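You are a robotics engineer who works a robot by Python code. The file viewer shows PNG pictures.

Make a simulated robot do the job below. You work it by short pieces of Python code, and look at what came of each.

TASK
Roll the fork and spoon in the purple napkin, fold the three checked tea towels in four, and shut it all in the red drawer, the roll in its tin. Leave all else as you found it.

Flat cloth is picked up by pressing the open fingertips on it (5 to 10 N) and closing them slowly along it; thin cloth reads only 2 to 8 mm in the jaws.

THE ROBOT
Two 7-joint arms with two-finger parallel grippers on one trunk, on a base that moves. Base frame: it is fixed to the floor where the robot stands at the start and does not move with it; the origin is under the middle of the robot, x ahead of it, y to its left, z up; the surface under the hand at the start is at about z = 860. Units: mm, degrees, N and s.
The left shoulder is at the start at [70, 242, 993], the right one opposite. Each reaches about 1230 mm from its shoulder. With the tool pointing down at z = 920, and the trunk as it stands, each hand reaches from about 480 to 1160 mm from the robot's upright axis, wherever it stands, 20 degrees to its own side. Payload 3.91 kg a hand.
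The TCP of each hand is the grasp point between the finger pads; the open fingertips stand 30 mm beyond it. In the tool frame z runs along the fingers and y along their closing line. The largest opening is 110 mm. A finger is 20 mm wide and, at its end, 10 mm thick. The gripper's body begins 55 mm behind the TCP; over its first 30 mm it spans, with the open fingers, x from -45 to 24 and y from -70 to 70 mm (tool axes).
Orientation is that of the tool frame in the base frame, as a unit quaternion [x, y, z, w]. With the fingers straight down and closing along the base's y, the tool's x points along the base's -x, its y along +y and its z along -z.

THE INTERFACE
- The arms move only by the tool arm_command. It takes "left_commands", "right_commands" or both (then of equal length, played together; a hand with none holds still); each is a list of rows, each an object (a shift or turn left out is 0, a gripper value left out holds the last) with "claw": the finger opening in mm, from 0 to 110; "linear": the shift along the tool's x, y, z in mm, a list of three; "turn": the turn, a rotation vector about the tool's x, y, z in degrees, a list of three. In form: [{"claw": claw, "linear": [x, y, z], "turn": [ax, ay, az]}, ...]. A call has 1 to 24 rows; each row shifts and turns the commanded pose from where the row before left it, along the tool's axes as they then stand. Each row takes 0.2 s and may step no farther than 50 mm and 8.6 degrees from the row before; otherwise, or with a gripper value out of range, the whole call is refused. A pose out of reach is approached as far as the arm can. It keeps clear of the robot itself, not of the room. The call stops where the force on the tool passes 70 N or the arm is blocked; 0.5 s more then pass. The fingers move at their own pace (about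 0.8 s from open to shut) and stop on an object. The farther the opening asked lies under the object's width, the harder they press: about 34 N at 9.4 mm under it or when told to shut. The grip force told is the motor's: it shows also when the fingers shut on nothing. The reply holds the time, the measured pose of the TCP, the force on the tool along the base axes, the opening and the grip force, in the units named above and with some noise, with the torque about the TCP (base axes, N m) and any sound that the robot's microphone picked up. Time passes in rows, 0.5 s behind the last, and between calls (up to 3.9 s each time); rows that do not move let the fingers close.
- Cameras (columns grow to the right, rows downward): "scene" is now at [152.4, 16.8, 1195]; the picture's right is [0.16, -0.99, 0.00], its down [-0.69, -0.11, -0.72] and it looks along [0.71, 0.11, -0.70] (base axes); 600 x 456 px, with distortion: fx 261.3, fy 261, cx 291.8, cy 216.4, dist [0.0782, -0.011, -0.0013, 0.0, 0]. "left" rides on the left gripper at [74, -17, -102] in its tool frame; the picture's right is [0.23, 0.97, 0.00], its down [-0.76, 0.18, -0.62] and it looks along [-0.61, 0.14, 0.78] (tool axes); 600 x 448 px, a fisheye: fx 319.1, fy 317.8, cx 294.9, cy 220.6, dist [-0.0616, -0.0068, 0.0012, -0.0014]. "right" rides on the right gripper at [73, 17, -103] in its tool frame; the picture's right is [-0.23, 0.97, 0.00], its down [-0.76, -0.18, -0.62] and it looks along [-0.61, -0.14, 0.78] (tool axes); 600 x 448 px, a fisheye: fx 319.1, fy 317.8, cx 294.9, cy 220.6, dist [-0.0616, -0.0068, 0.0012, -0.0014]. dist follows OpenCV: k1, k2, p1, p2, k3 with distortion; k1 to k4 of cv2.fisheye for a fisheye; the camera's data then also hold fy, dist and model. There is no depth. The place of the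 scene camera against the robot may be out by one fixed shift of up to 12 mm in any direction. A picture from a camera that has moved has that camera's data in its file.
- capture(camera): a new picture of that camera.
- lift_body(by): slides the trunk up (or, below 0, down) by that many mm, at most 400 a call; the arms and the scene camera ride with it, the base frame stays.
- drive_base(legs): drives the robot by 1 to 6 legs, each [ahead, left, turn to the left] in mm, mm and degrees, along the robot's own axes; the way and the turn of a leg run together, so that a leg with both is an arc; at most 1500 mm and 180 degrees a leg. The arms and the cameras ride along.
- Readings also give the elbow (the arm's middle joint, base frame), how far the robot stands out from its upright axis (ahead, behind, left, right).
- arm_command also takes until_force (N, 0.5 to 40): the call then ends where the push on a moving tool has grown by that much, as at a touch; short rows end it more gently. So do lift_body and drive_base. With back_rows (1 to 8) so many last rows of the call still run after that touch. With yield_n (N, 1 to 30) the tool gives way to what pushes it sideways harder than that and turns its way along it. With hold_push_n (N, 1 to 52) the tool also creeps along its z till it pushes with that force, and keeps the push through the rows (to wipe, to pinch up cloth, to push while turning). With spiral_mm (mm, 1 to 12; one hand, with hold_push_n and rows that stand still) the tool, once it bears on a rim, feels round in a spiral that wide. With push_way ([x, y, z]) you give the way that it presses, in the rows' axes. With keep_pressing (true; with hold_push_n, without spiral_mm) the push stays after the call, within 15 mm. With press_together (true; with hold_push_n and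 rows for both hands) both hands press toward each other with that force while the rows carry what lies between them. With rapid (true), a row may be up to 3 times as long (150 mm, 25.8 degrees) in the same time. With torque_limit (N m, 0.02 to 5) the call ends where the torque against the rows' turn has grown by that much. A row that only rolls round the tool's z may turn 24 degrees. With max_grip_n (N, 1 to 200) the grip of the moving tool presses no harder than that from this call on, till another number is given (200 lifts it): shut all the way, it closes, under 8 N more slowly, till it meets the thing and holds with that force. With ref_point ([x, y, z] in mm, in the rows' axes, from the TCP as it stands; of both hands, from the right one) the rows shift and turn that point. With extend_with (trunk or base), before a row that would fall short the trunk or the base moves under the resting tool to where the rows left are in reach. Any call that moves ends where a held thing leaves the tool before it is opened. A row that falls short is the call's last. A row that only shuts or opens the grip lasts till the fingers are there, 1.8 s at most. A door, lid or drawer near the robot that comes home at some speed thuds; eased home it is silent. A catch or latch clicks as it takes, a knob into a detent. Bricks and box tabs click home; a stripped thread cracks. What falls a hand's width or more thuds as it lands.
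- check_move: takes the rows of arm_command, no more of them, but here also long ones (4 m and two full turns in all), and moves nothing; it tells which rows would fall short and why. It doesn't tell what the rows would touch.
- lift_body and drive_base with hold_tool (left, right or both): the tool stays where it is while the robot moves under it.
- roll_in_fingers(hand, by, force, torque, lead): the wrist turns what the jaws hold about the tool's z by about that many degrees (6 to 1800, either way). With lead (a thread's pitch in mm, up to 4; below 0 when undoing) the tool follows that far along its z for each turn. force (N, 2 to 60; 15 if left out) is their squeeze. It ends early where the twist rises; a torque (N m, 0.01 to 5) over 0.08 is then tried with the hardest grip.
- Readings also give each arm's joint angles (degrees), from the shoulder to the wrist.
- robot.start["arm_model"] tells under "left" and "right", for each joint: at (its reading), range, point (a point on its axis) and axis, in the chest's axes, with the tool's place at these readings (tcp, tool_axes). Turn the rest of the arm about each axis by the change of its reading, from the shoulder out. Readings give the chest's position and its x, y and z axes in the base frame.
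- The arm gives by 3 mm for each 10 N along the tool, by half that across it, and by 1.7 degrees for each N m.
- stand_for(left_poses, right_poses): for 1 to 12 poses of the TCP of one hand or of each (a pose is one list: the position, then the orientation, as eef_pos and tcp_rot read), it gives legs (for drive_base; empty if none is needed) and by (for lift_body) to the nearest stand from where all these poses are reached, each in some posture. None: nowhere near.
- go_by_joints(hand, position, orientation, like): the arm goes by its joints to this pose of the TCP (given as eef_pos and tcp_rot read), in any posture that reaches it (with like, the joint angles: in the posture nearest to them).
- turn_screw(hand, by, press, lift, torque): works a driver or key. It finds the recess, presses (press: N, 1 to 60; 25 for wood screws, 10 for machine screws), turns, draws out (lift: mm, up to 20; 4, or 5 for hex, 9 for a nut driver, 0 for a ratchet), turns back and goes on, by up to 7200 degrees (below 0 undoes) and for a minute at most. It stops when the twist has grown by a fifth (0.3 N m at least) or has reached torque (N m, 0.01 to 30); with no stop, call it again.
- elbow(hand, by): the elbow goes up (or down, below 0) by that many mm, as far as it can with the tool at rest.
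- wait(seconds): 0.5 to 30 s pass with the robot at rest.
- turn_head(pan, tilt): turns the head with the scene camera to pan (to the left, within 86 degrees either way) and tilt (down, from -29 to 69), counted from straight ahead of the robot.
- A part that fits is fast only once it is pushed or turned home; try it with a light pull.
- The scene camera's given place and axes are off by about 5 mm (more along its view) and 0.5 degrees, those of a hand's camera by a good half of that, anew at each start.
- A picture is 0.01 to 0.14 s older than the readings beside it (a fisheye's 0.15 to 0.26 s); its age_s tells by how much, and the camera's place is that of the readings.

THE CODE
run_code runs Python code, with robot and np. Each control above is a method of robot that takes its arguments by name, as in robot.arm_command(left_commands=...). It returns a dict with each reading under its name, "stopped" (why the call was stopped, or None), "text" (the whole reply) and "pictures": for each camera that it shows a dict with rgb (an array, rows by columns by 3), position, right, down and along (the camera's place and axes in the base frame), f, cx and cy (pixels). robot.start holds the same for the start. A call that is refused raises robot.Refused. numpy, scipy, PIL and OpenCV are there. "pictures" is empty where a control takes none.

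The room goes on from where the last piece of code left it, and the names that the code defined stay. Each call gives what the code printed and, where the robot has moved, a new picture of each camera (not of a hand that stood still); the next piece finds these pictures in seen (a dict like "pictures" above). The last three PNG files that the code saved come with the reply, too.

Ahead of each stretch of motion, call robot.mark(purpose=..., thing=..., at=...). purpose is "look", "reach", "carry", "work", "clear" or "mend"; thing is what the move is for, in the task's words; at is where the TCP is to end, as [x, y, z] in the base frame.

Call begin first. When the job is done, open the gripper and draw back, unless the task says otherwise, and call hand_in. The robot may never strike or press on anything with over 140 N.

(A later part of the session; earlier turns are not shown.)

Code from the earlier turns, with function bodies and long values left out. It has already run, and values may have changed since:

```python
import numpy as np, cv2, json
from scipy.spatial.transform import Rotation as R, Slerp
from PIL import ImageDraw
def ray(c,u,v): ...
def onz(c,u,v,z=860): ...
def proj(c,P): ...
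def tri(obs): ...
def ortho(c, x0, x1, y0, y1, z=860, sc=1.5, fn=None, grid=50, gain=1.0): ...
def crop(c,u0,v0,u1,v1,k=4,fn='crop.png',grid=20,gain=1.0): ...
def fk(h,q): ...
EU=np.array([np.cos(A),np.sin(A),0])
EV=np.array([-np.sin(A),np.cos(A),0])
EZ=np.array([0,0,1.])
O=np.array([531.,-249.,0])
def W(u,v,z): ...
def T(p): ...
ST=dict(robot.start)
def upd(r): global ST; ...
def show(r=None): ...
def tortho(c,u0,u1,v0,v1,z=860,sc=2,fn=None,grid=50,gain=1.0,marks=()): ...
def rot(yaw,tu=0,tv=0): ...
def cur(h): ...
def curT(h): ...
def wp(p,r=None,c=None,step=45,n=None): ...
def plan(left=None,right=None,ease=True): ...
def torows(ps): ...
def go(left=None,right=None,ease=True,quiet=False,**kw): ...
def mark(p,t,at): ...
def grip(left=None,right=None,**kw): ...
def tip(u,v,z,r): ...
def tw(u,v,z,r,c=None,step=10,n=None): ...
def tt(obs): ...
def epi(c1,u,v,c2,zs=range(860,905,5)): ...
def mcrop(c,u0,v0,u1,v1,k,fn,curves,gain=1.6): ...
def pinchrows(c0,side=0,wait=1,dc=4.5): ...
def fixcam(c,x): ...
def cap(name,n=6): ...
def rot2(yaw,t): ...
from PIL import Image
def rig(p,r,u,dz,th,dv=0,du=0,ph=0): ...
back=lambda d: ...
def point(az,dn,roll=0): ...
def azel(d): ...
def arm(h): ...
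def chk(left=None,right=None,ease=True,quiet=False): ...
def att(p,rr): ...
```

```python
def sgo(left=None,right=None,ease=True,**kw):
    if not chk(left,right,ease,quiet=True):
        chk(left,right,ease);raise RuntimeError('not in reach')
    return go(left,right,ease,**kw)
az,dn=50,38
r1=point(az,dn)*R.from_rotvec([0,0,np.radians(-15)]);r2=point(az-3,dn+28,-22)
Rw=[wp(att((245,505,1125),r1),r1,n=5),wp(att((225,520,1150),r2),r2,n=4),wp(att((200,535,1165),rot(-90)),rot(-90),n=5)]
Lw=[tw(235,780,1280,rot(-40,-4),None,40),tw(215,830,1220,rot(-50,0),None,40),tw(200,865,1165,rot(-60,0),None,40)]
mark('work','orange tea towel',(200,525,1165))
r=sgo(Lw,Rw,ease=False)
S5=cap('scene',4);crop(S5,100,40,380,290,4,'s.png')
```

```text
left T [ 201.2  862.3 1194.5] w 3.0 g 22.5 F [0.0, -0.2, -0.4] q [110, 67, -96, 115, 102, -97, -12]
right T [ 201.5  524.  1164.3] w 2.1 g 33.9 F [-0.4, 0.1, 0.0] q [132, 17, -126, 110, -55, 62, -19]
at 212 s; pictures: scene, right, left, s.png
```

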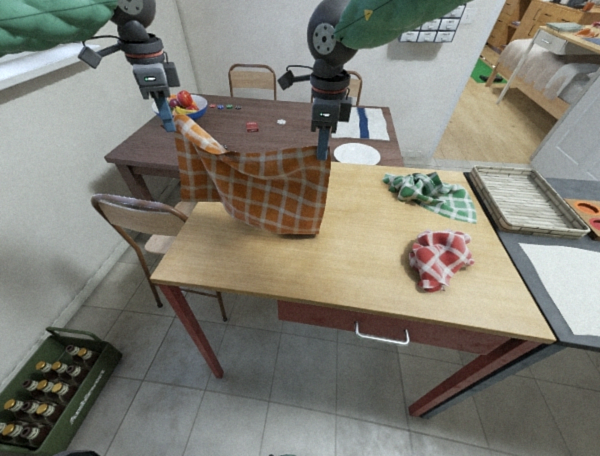

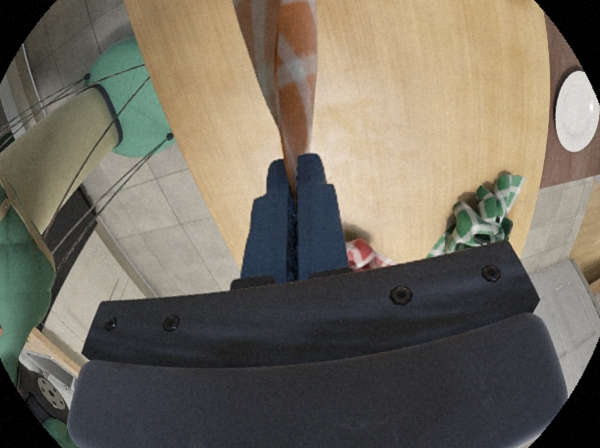

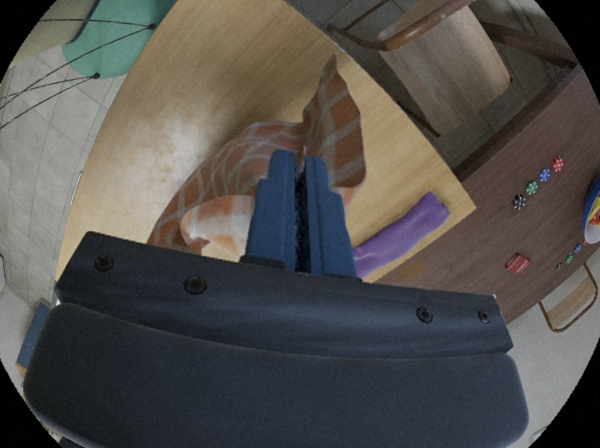

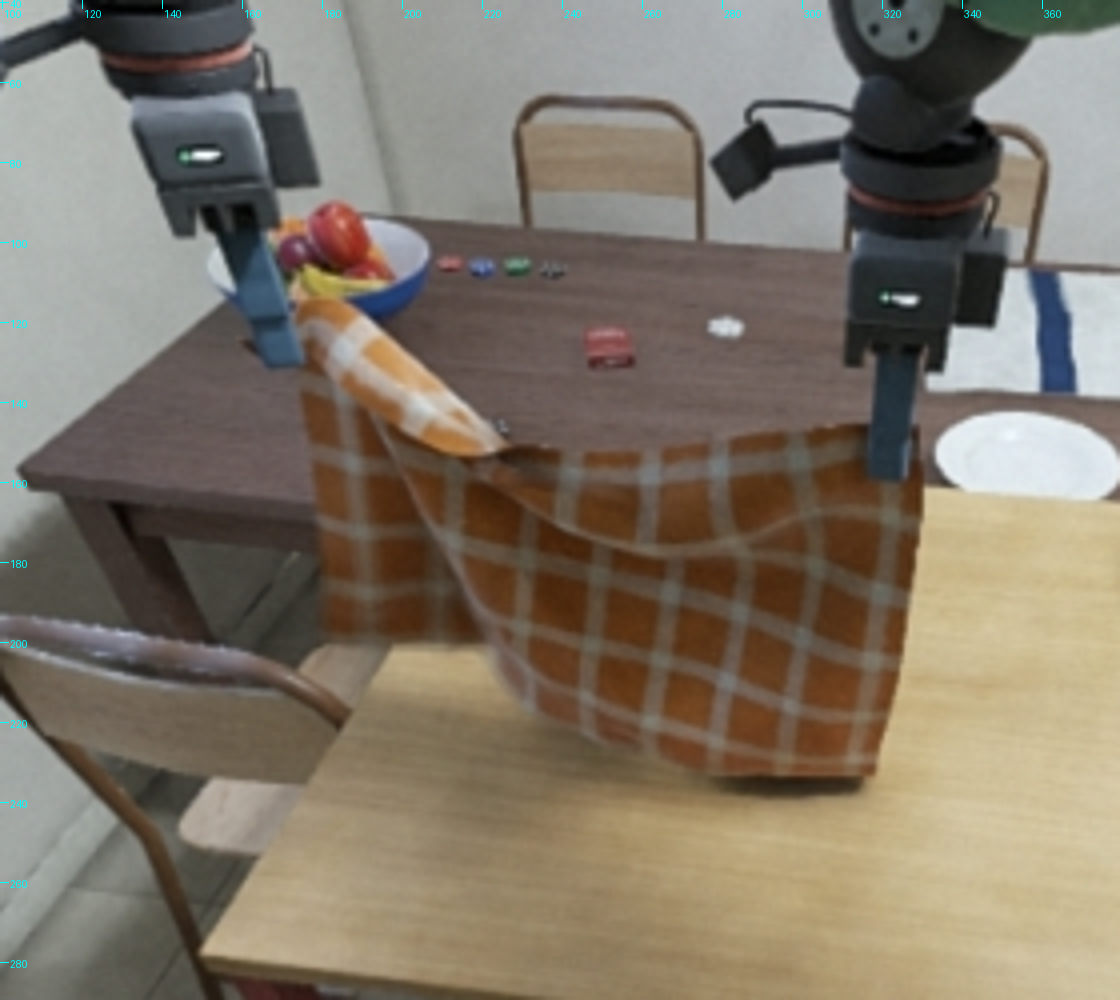

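```python
def vortho(c,u,v0,v1,z0,z1,sc=2,fn='vo.png',gain=1.3,grid=50):
    H=int((z1-z0)*sc);Wd=int((v1-v0)*sc)
    zs=z1-(np.arange(H)+.5)/sc;vs=v1-(np.arange(Wd)+.5)/sc
    Z,V=np.meshgrid(zs,vs,indexing='ij')
    P=O+u*EU+V.reshape(-1,1)*EV+Z.reshape(-1,1)*EZ
    uv=proj(c,P).astype(np.float32)
    o=cv2.remap(c['rgb'],uv[:,0].reshape(H,Wd),uv[:,1].reshape(H,Wd),cv2.INTER_CUBIC)
    im=Image.fromarray(np.clip(o*gain,0,255).astype(np.uint8));d=ImageDraw.Draw(im,'RGBA')
    for z in range(int(np.ceil(z0/grid)*grid),int(z1)+1,grid):
        d.line([(0,(z1-z)*sc),(Wd,(z1-z)*sc)],fill=(0,255,255,60));d.text((2,(z1-z)*sc+1),str(z),fill=(0,0,255,255))
    for y in range(int(np.ceil(v0/grid)*grid),int(v1)+1,grid):
        d.line([((v1-y)*sc,0),((v1-y)*sc,H)],fill=(0,255,255,60));d.text(((v1-y)*sc+2,2),str(y),fill=(0,0,255,255))
    im.save(fn)
S5=cap('scene',6);L5=cap('left',4);vortho(S5,202,470,940,850,1230,2.6);crop(L5,130,40,400,270,4,'l.png',gain=1.4)
print(tt([(S5,180,199),(L5,334,54)]))
```

```text
(array([209.7, 912.9, 946.8]), array([2.6, 2.6]))
at 214 s; pictures: vo.png, l.png
```

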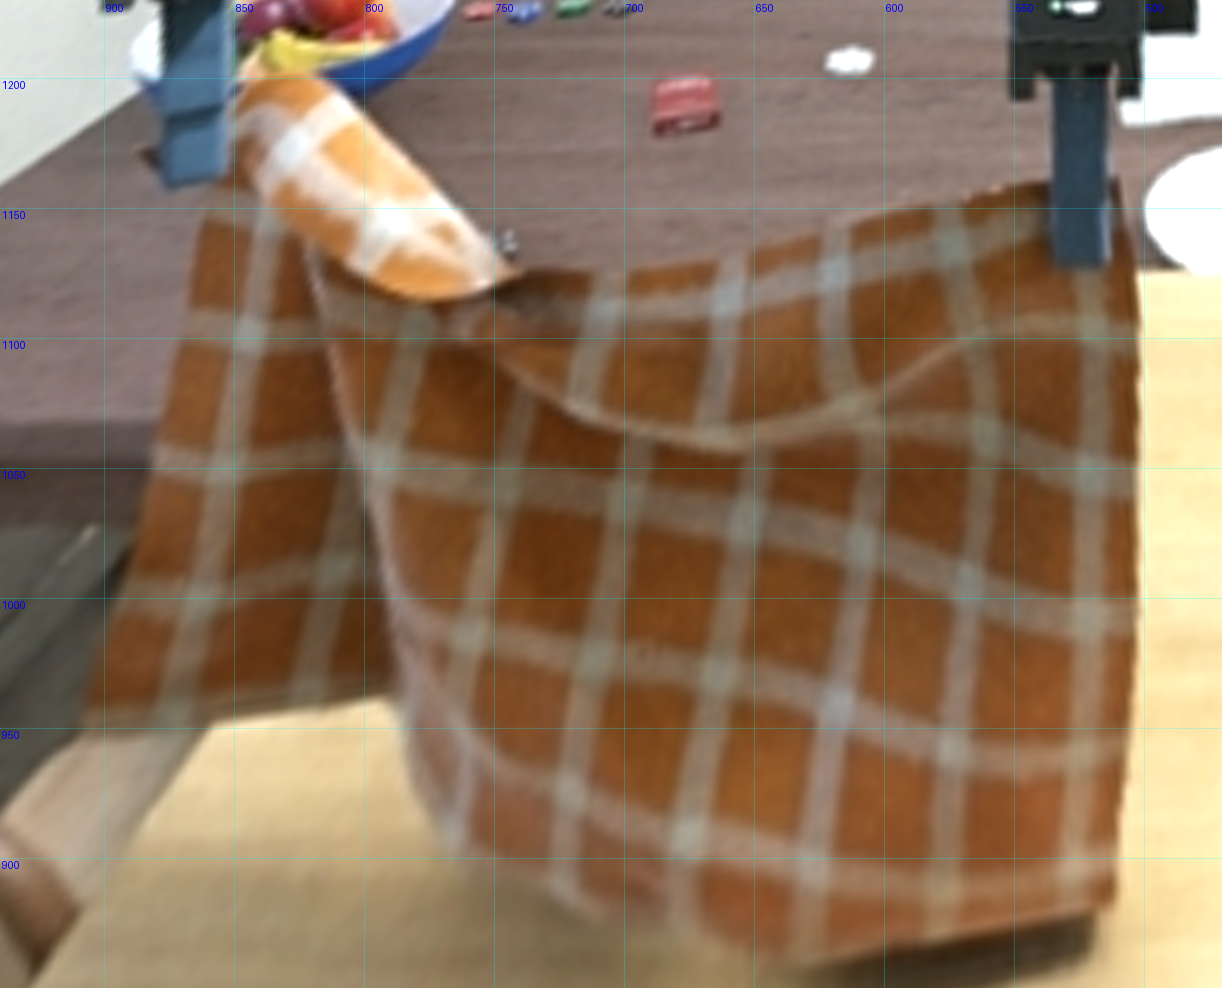

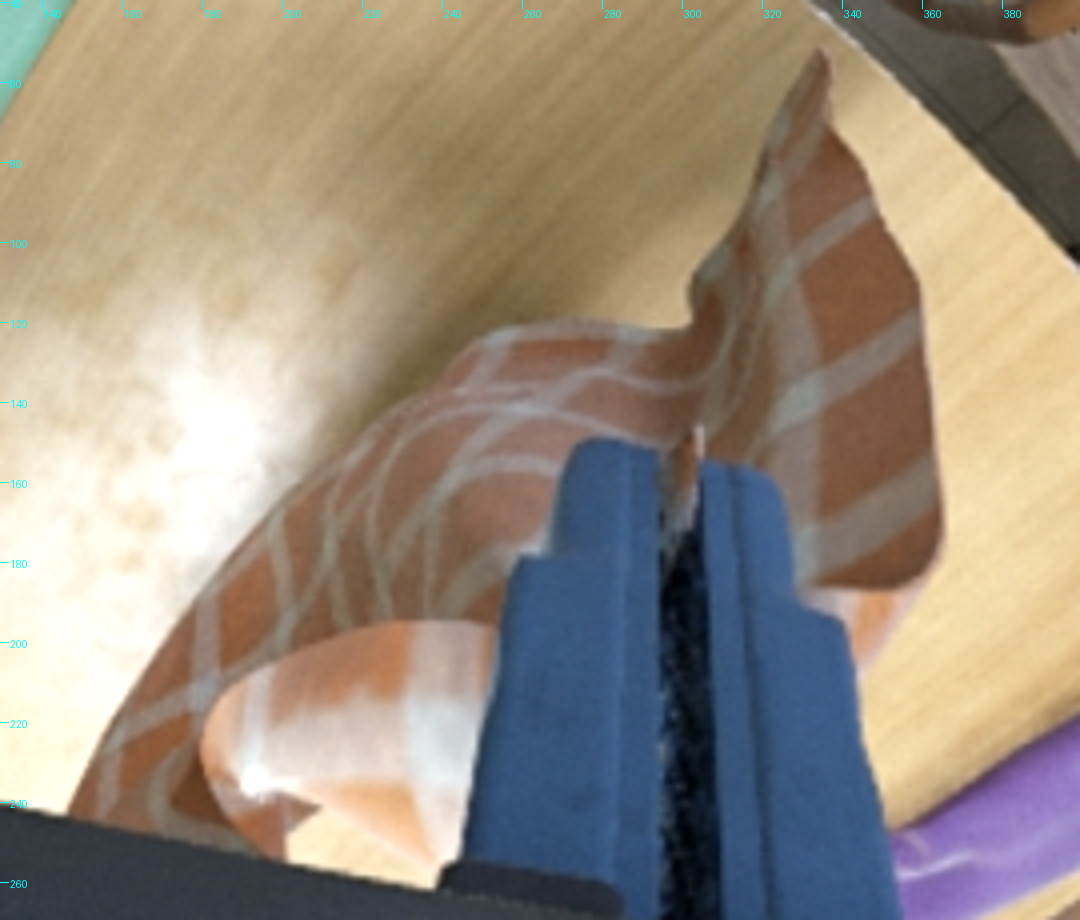

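```python
mark('work','orange tea towel',(200,462,1225))
r=sgo([tw(195,850,1215,rot(-65,8,-22),None,20)],[wp((200,464,1225),rot(-90),None,20)])
r=upd(robot.wait(seconds=0.8));show(r)
S5=cap('scene',4);L5=cap('left',2);vortho(S5,202,420,940,840,1280,2.3)
```

```text
left T [ 198.4  838.1 1242.8] w 3.0 g 22.1 F [0.3, -0.8, -0.7] q [122, 56, -110, 113, 102, -113, -11]
right T [ 199.9  462.9 1225.8] w 2.1 g 33.5 F [-0.5, 0.5, -0.1] q [137, 24, -125, 111, -53, 67, -24]
left T [ 198.5  838.3 1242.8] w 3.0 g 22.5 F [0.1, -0.7, -0.5] q [122, 56, -110, 113, 102, -113, -11]
right T [ 199.9  463.  1225.7] w 2.1 g 33.4 F [-0.9, 0.6, -0.1] q [137, 24, -125, 111, -53, 67, -24]
at 217 s; pictures: scene, right, left, vo.png
```

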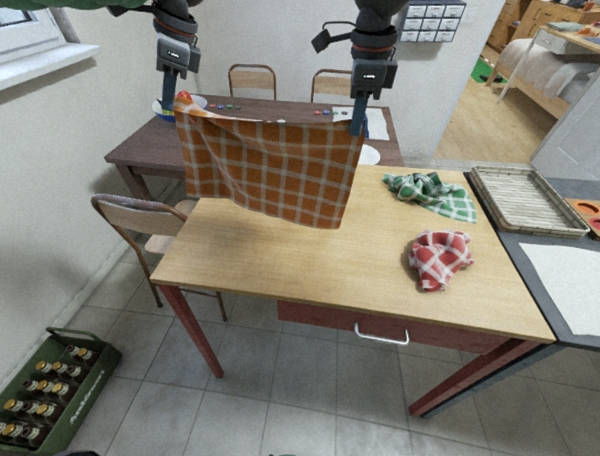

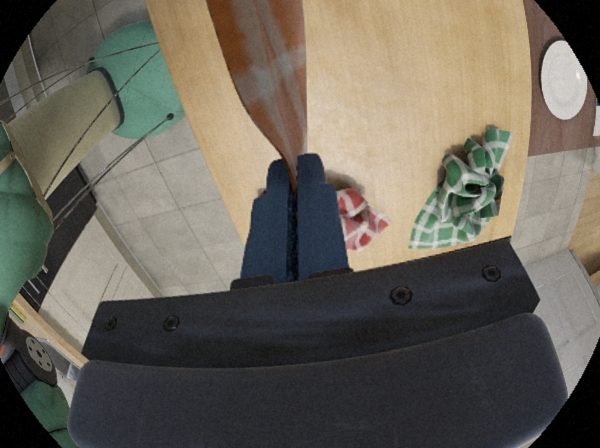

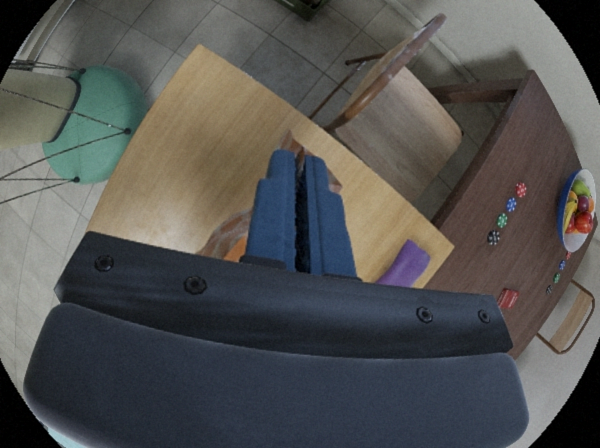

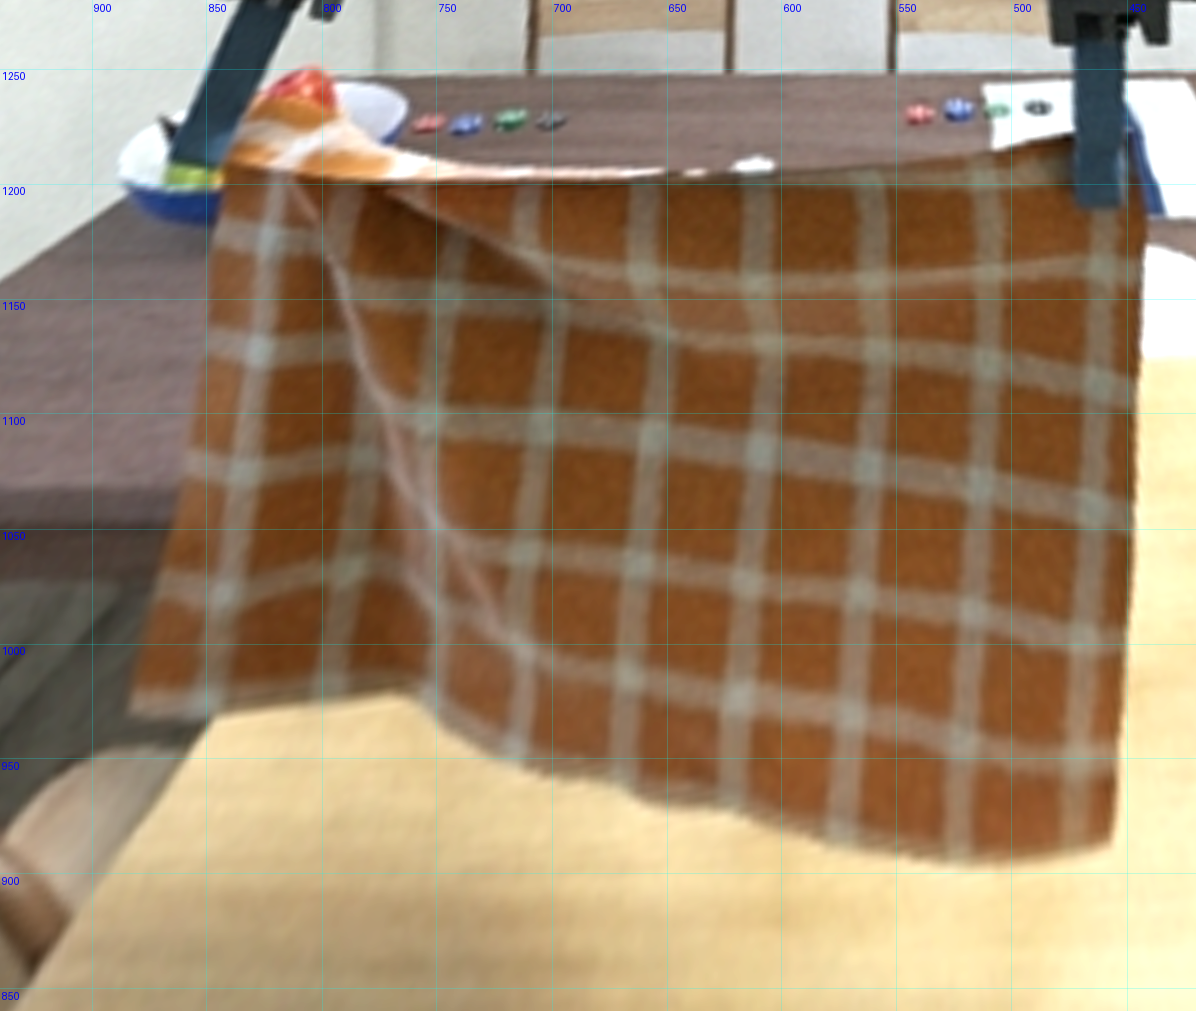

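```python
ks=[((203,464,1155),(200,850,1135),0,rot(-58,12,-10)),((240,464,1105),(238,852,1078),4,rot(-55,18,-4)),((330,464,1020),(325,853,995),10,rot(-55,22,0)),((420,464,978),(405,853,957),12,rot(-55,20,0)),((510,464,975),(490,853,955),12,rot(-55,18,0))]
Rw=[tw(*a,rot(-90,t),None,26) for a,b,t,rl in ks];Lw=[tw(*b,rl,None,26) for a,b,t,rl in ks]
mark('work','orange tea towel',(516,464,1004))
r=sgo(Lw,Rw)
S6=cap('scene',4);L6=cap('left',3);R6=cap('right',3);crop(S6,180,100,380,240,6,'s.png');tortho(S6,200,560,400,930,862,2.2,'o.png')
```

```text
left T [499.7 852.7 983.8] w 3.0 g 22.4 F [0.4, -1.1, -0.3] q [96, 34, -111, 57, 110, -94, -35]
right T [ 516.4  464.9 1004.7] w 2.1 g 33.6 F [-0.9, 1.2, 0.3] q [102, 7, -124, 53, -54, 82, -54]
at 222 s; pictures: scene, right, left, s.png, o.png
```

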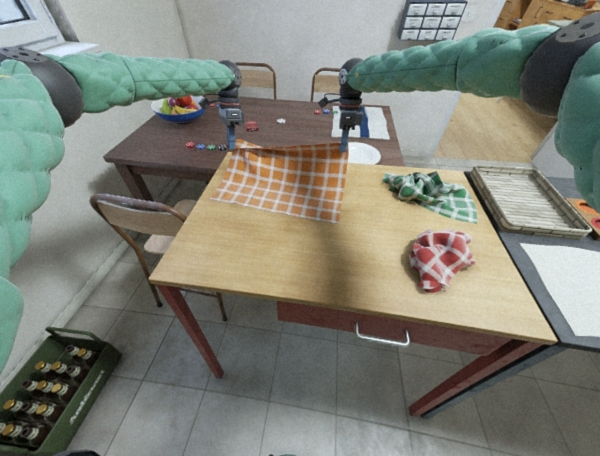

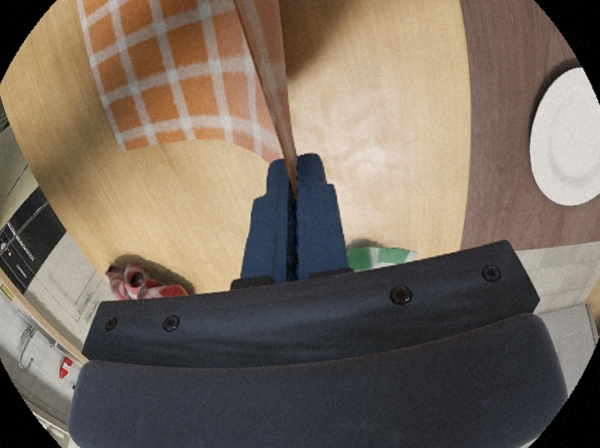

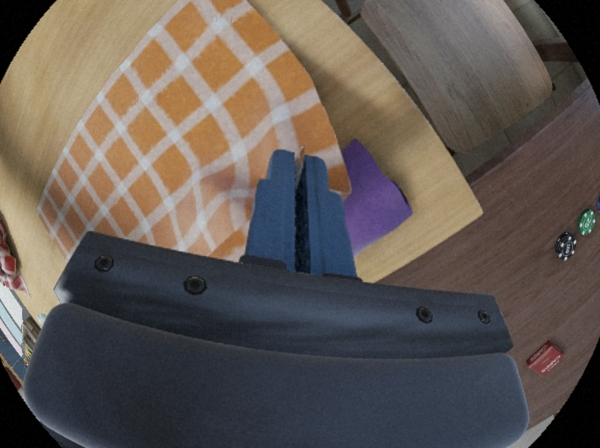

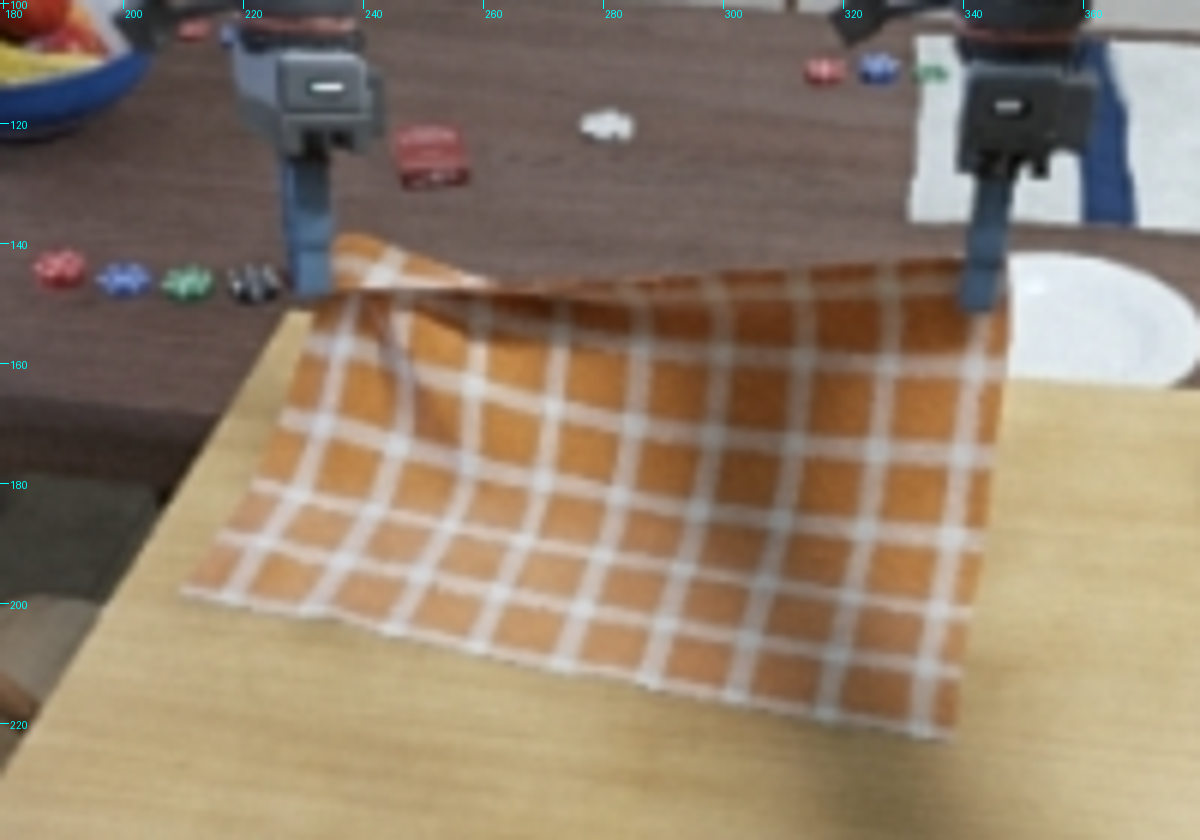

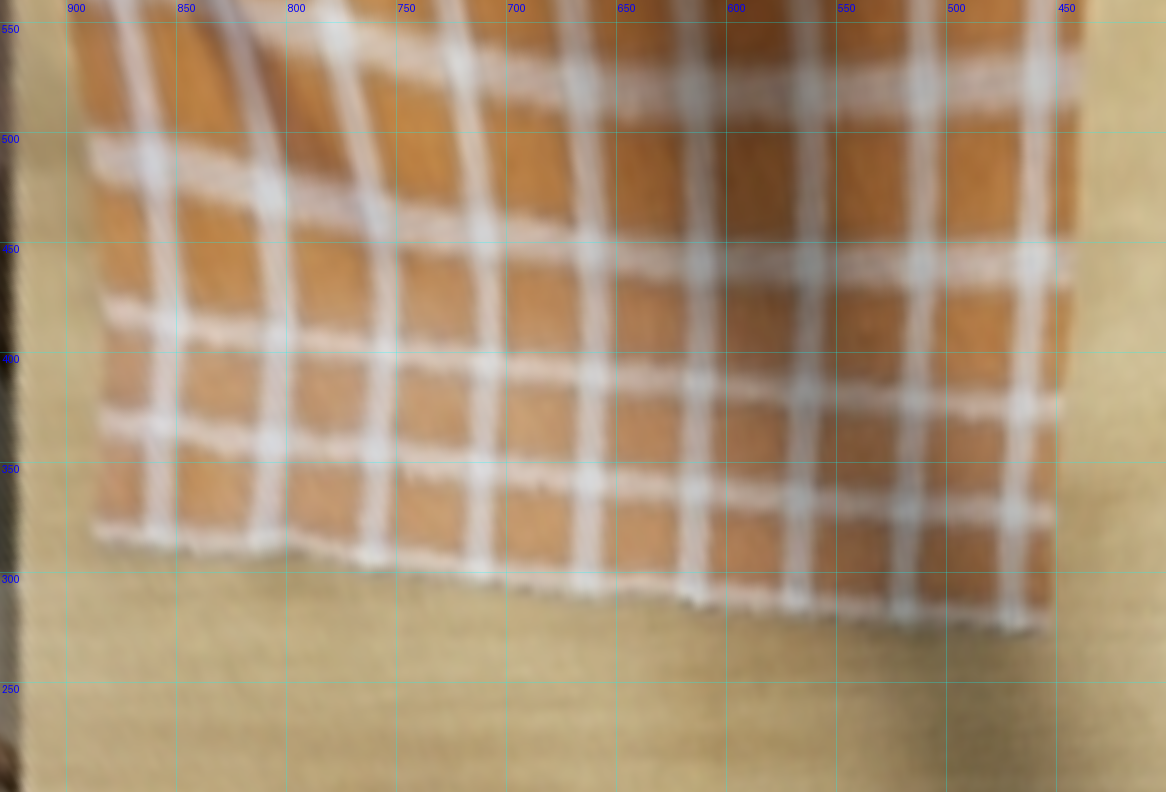

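```python
ks=[((541,464,976),(492,853,955),5,rot(-55,15,0)),((470,464,992),(462,853,975),-4,rot(-52,8,0)),((400,465,970),(405,854,955),-16,rot(-48,2,0)),((350,467,925),(362,856,915),-30,rot(-45,0,0))]
Rw=[tw(*a,rot(-90,t),None,22) for a,b,t,rl in ks];Lw=[tw(*b,rl,None,22) for a,b,t,rl in ks]
mark('work','orange tea towel',(335,467,951))
r=sgo(Lw,Rw)
S6=cap('scene',4);L6=cap('left',3);R6=cap('right',3);crop(S6,180,120,380,240,6,'s.png');tortho(S6,200,560,400,930,862,2.2,'o.png')
```

```text
left T [361.8 855.6 944. ] w 3.0 g 22.2 F [0.7, -2.0, -0.4] q [100, 52, -115, 94, 95, -72, -6]
right T [334.7 467.  951.2] w 2.1 g 33.7 F [-0.5, 1.7, -0.1] q [109, 22, -127, 108, -116, 55, 7]
at 226 s; pictures: scene, right, left, s.png, o.png
```

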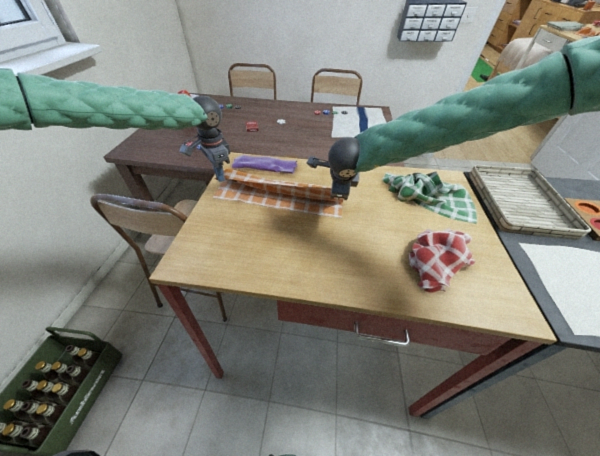

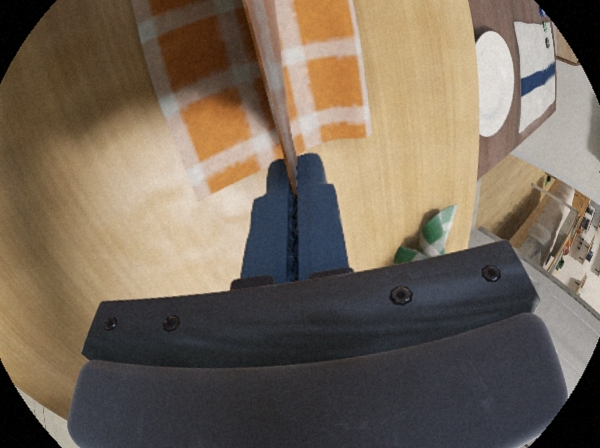

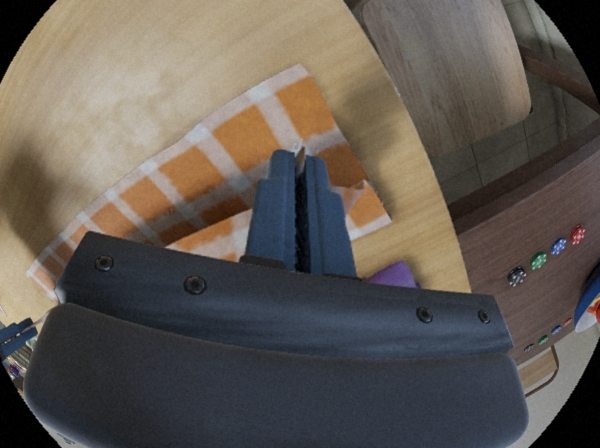

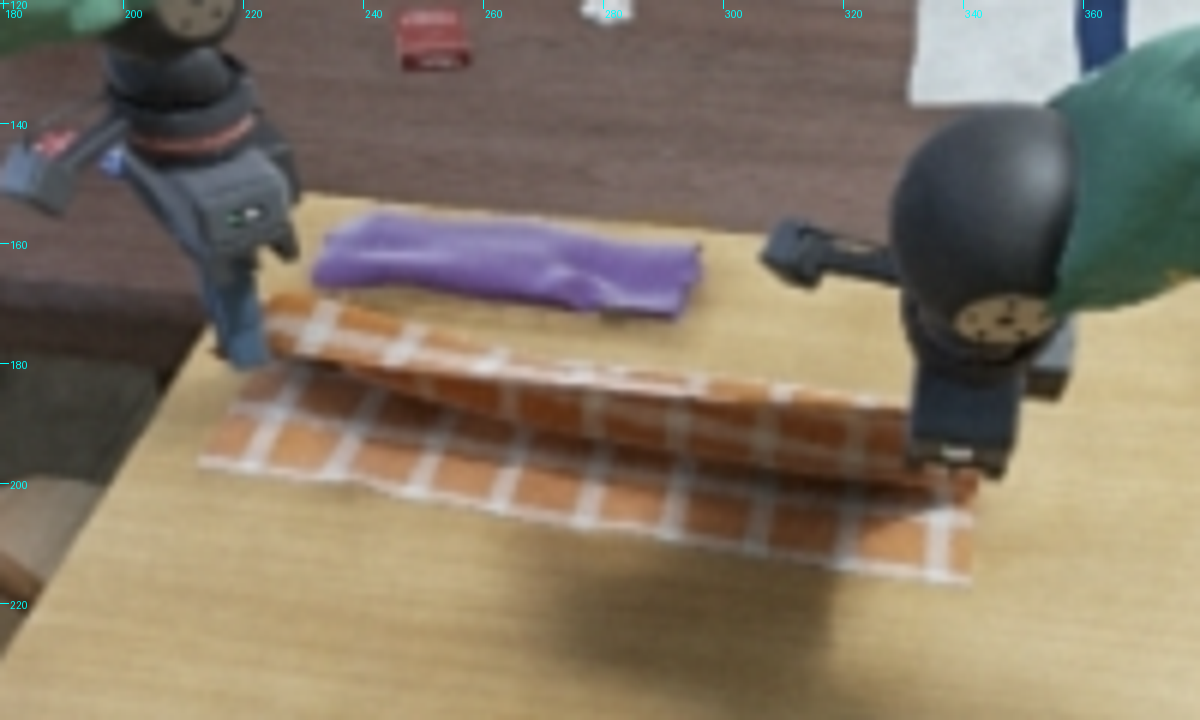

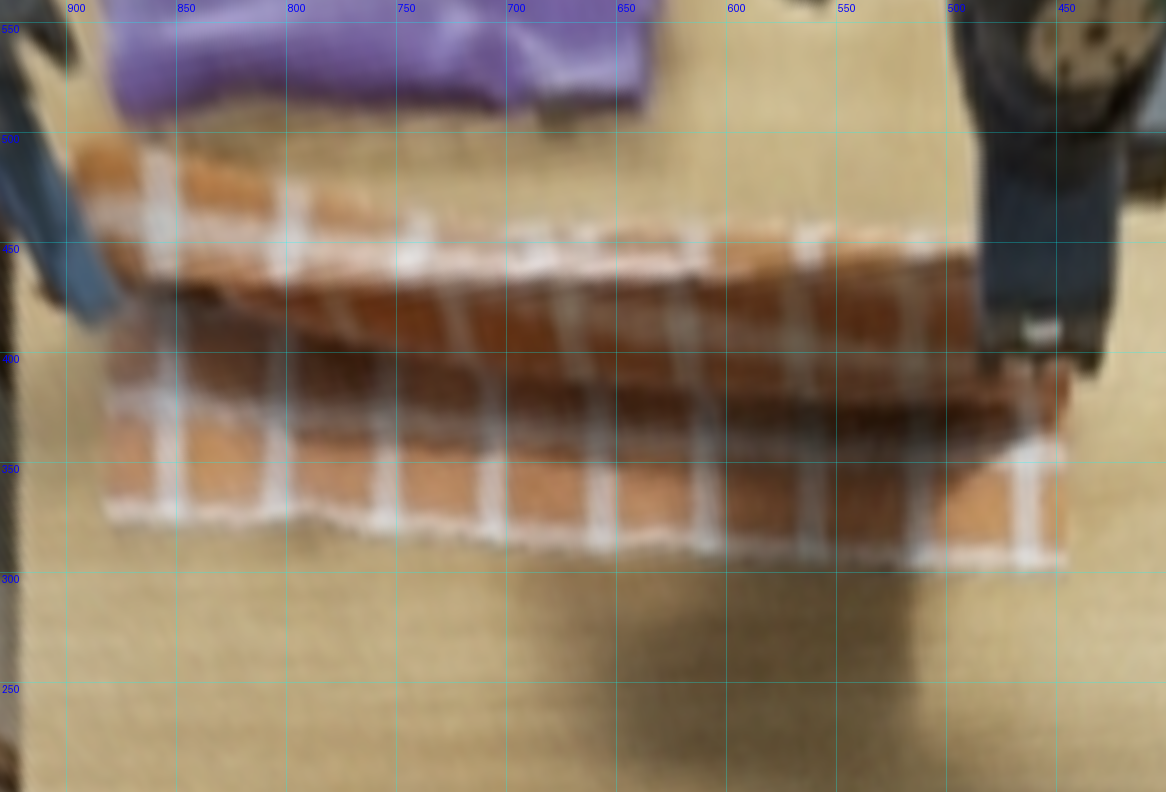

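```python
crop(L6,200,40,420,260,5,'l.png',grid=10,gain=1.3);crop(R6,150,40,400,240,4,'r.png',grid=10)
for c,x,y in[(R6,197,201),(R6,371,134),(L6,300,64),(L6,392,221),(L6,260,95),(L6,26,273)]: print(T(onz(c,x,y,862)).round(1))
```

```text
[303.4 444.9 862. ]
[448.4 432.6 862. ]
[326.4 881.1 862. ]
[462.2 880.6 862. ]
[330.3 850.9 862. ]
[304.2 455.2 862. ]
at 226 s; pictures: l.png, r.png
```

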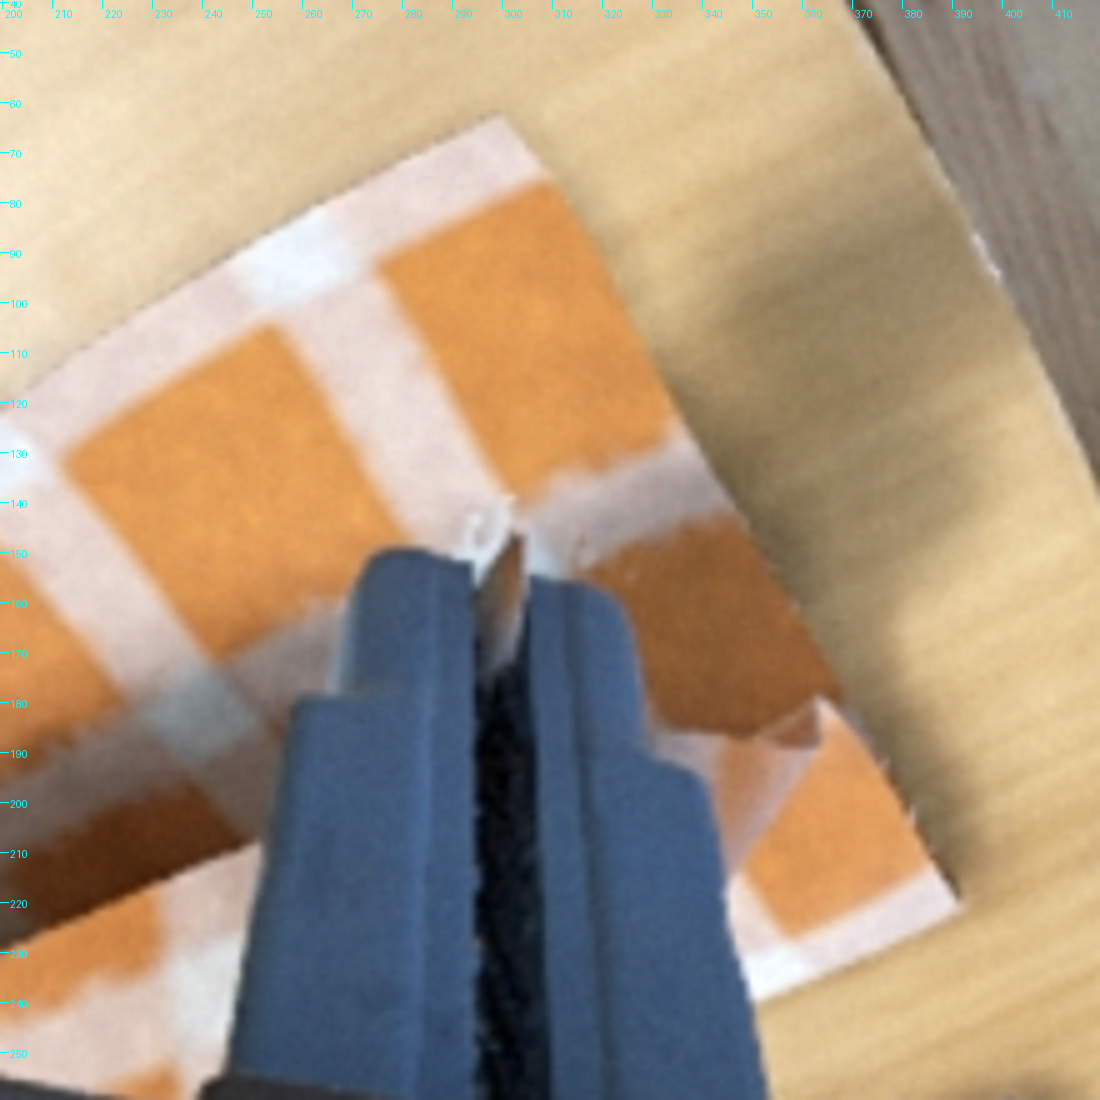

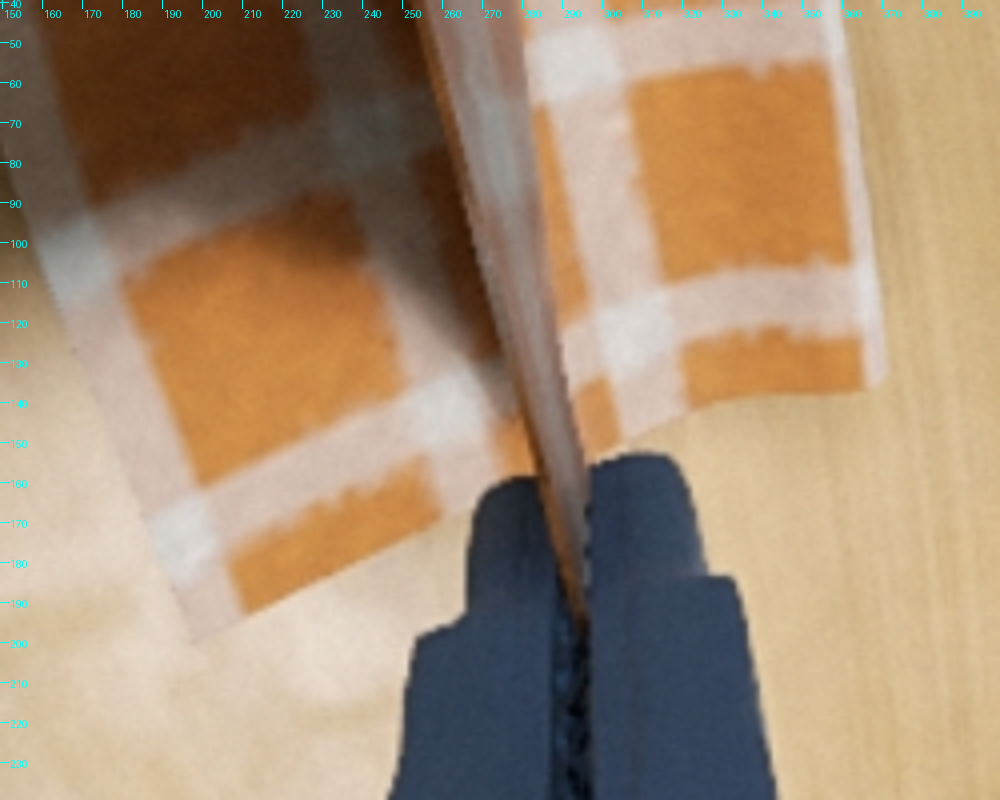

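```python
mark('work','orange tea towel',(313,463,895))
rR=rot(-90,-48);rL=rot(-45,-8,8)
pR=W(*tip(335,463,876,rR));pL=W(*tip(345,850,868,rL))
yR=rR.apply([0,1.,0]);zR=rR.apply([0,0,1.])
r=sgo([wp(T(pL),rL,None,12)],[wp(T(pR),rR,None,12)],quiet=True);show(r)
mark('clear','orange tea towel',(250,600,1010))
pR2=pR+yR*11
Lw=[wp(T(pL),rL,34,n=3),wp(T(pL),rL,36,n=1),wp(T(pL+EZ*45+(EV-EU)*6),rL,42,n=3),wp((410,860,1010),rot(-90,0,0),46,n=6)]
Rw=[wp(T(pR2),rR,26,n=3),wp(T(pR2),rR,28,n=1),wp(T(pR2-zR*30-EU*18),rR,36,n=3),wp((270,600,1010),rot(-50,-10),46,n=6)]
r=sgo(Lw,Rw,ease=False)
S7=cap('scene',4);L7=cap('left',3);R7=cap('right',3);crop(S7,180,120,380,240,6,'s.png');tortho(L7,270,560,560,930,864,3,'o.png');tortho(R7,270,560,380,750,864,3,'o2.png')
```

```text
left T [341.4 854.4 898.1] w 3.0 g 22.3 F [0.3, -1.6, -0.4] q [96, 58, -114, 99, 90, -60, -4]
right T [313.4 462.8 896. ] w 2.1 g 33.6 F [-0.5, 2.2, 0.4] q [101, 23, -127, 113, -149, 67, 26]
left T [ 409.6  859.9 1009.9] w 45.0 g 0.0 F [0.2, 0.1, -0.5] q [102, 50, -112, 88, 98, -78, -54]
right T [ 270.3  600.6 1009.9] w 44.8 g 0.1 F [-0.7, 0.3, 0.4] q [112, 11, -120, 101, -83, 61, -45]
at 231 s; pictures: scene, right, left, s.png, o.png, o2.png
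```

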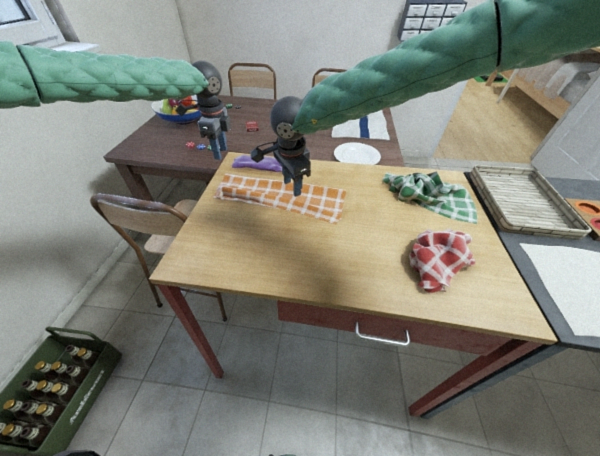

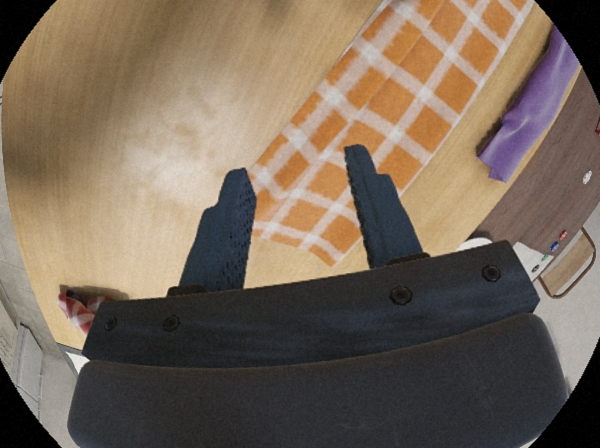

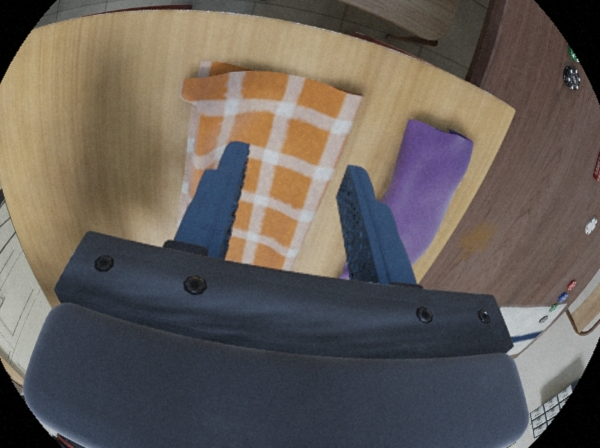

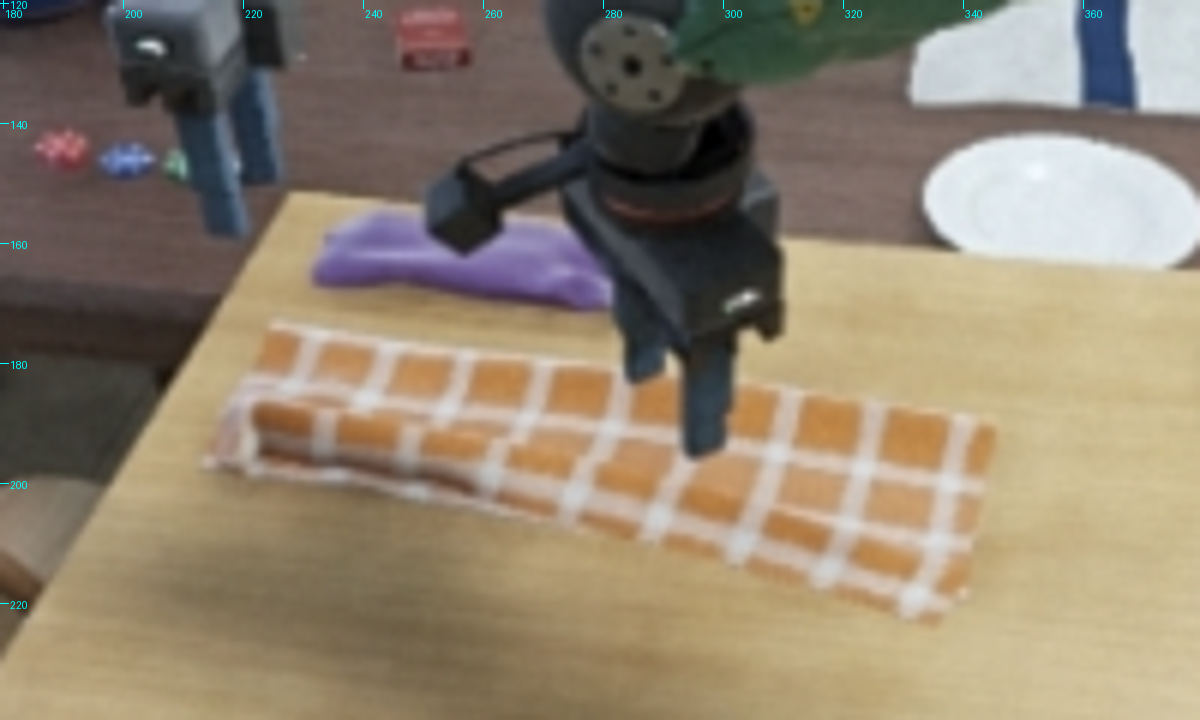

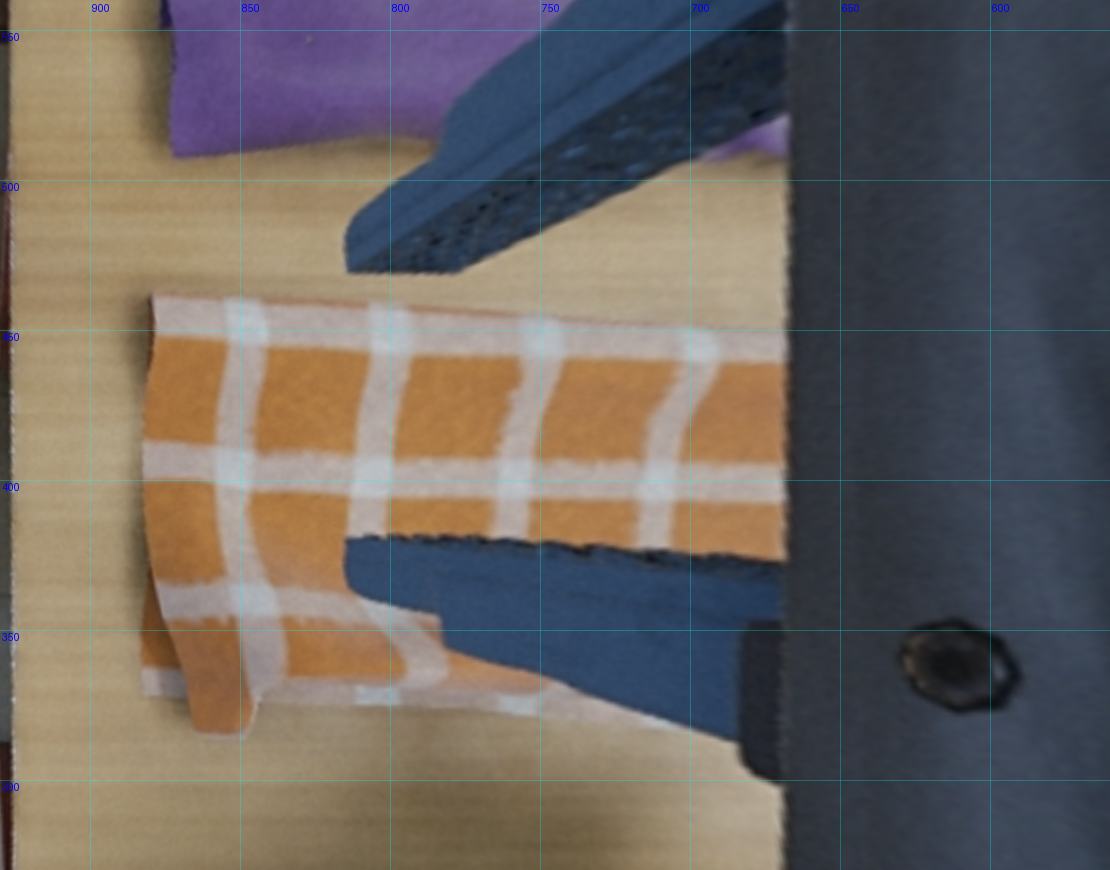

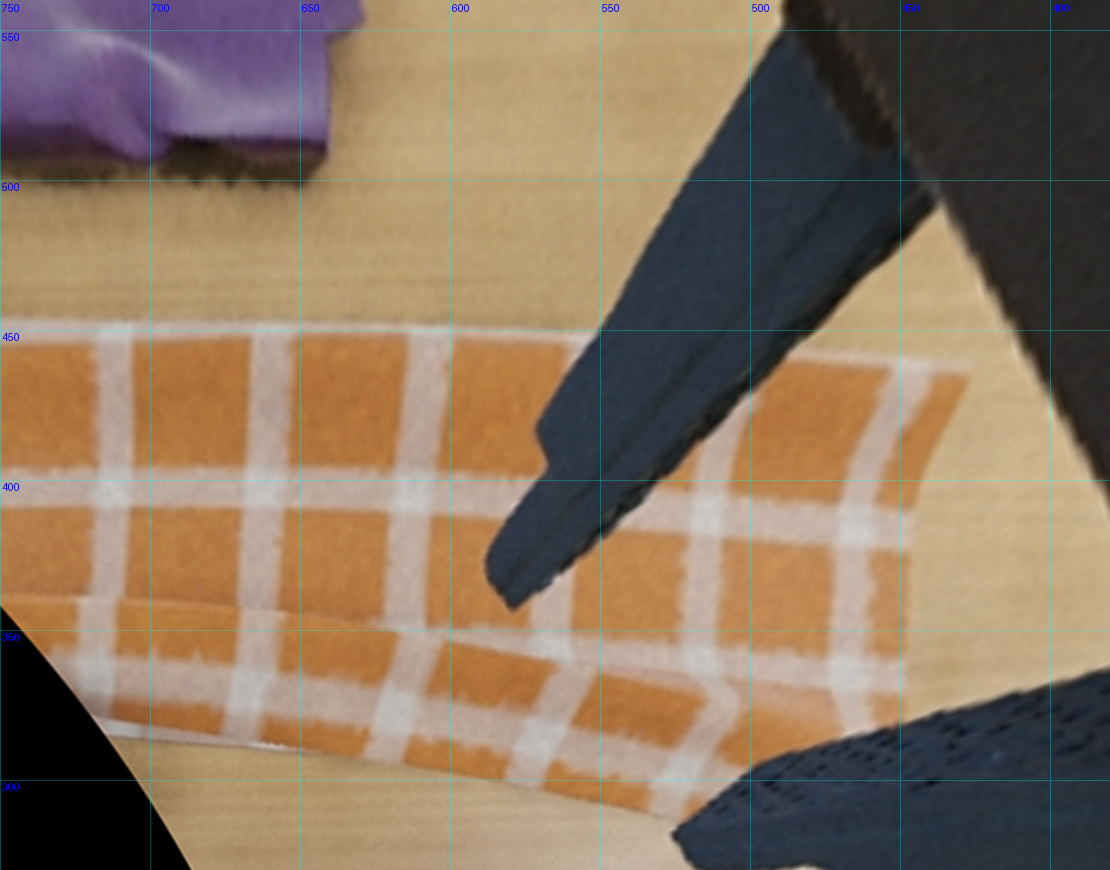

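```python
S7=cap('scene',10)
crop(L7,165,45,380,280,5,'l.png',grid=10,gain=1.2);crop(R7,230,0,540,280,4,'r.png',grid=10);crop(S7,205,165,355,230,9,'s.png',grid=10)
```

```text
at 231 s; pictures: l.png, r.png, s.png
```

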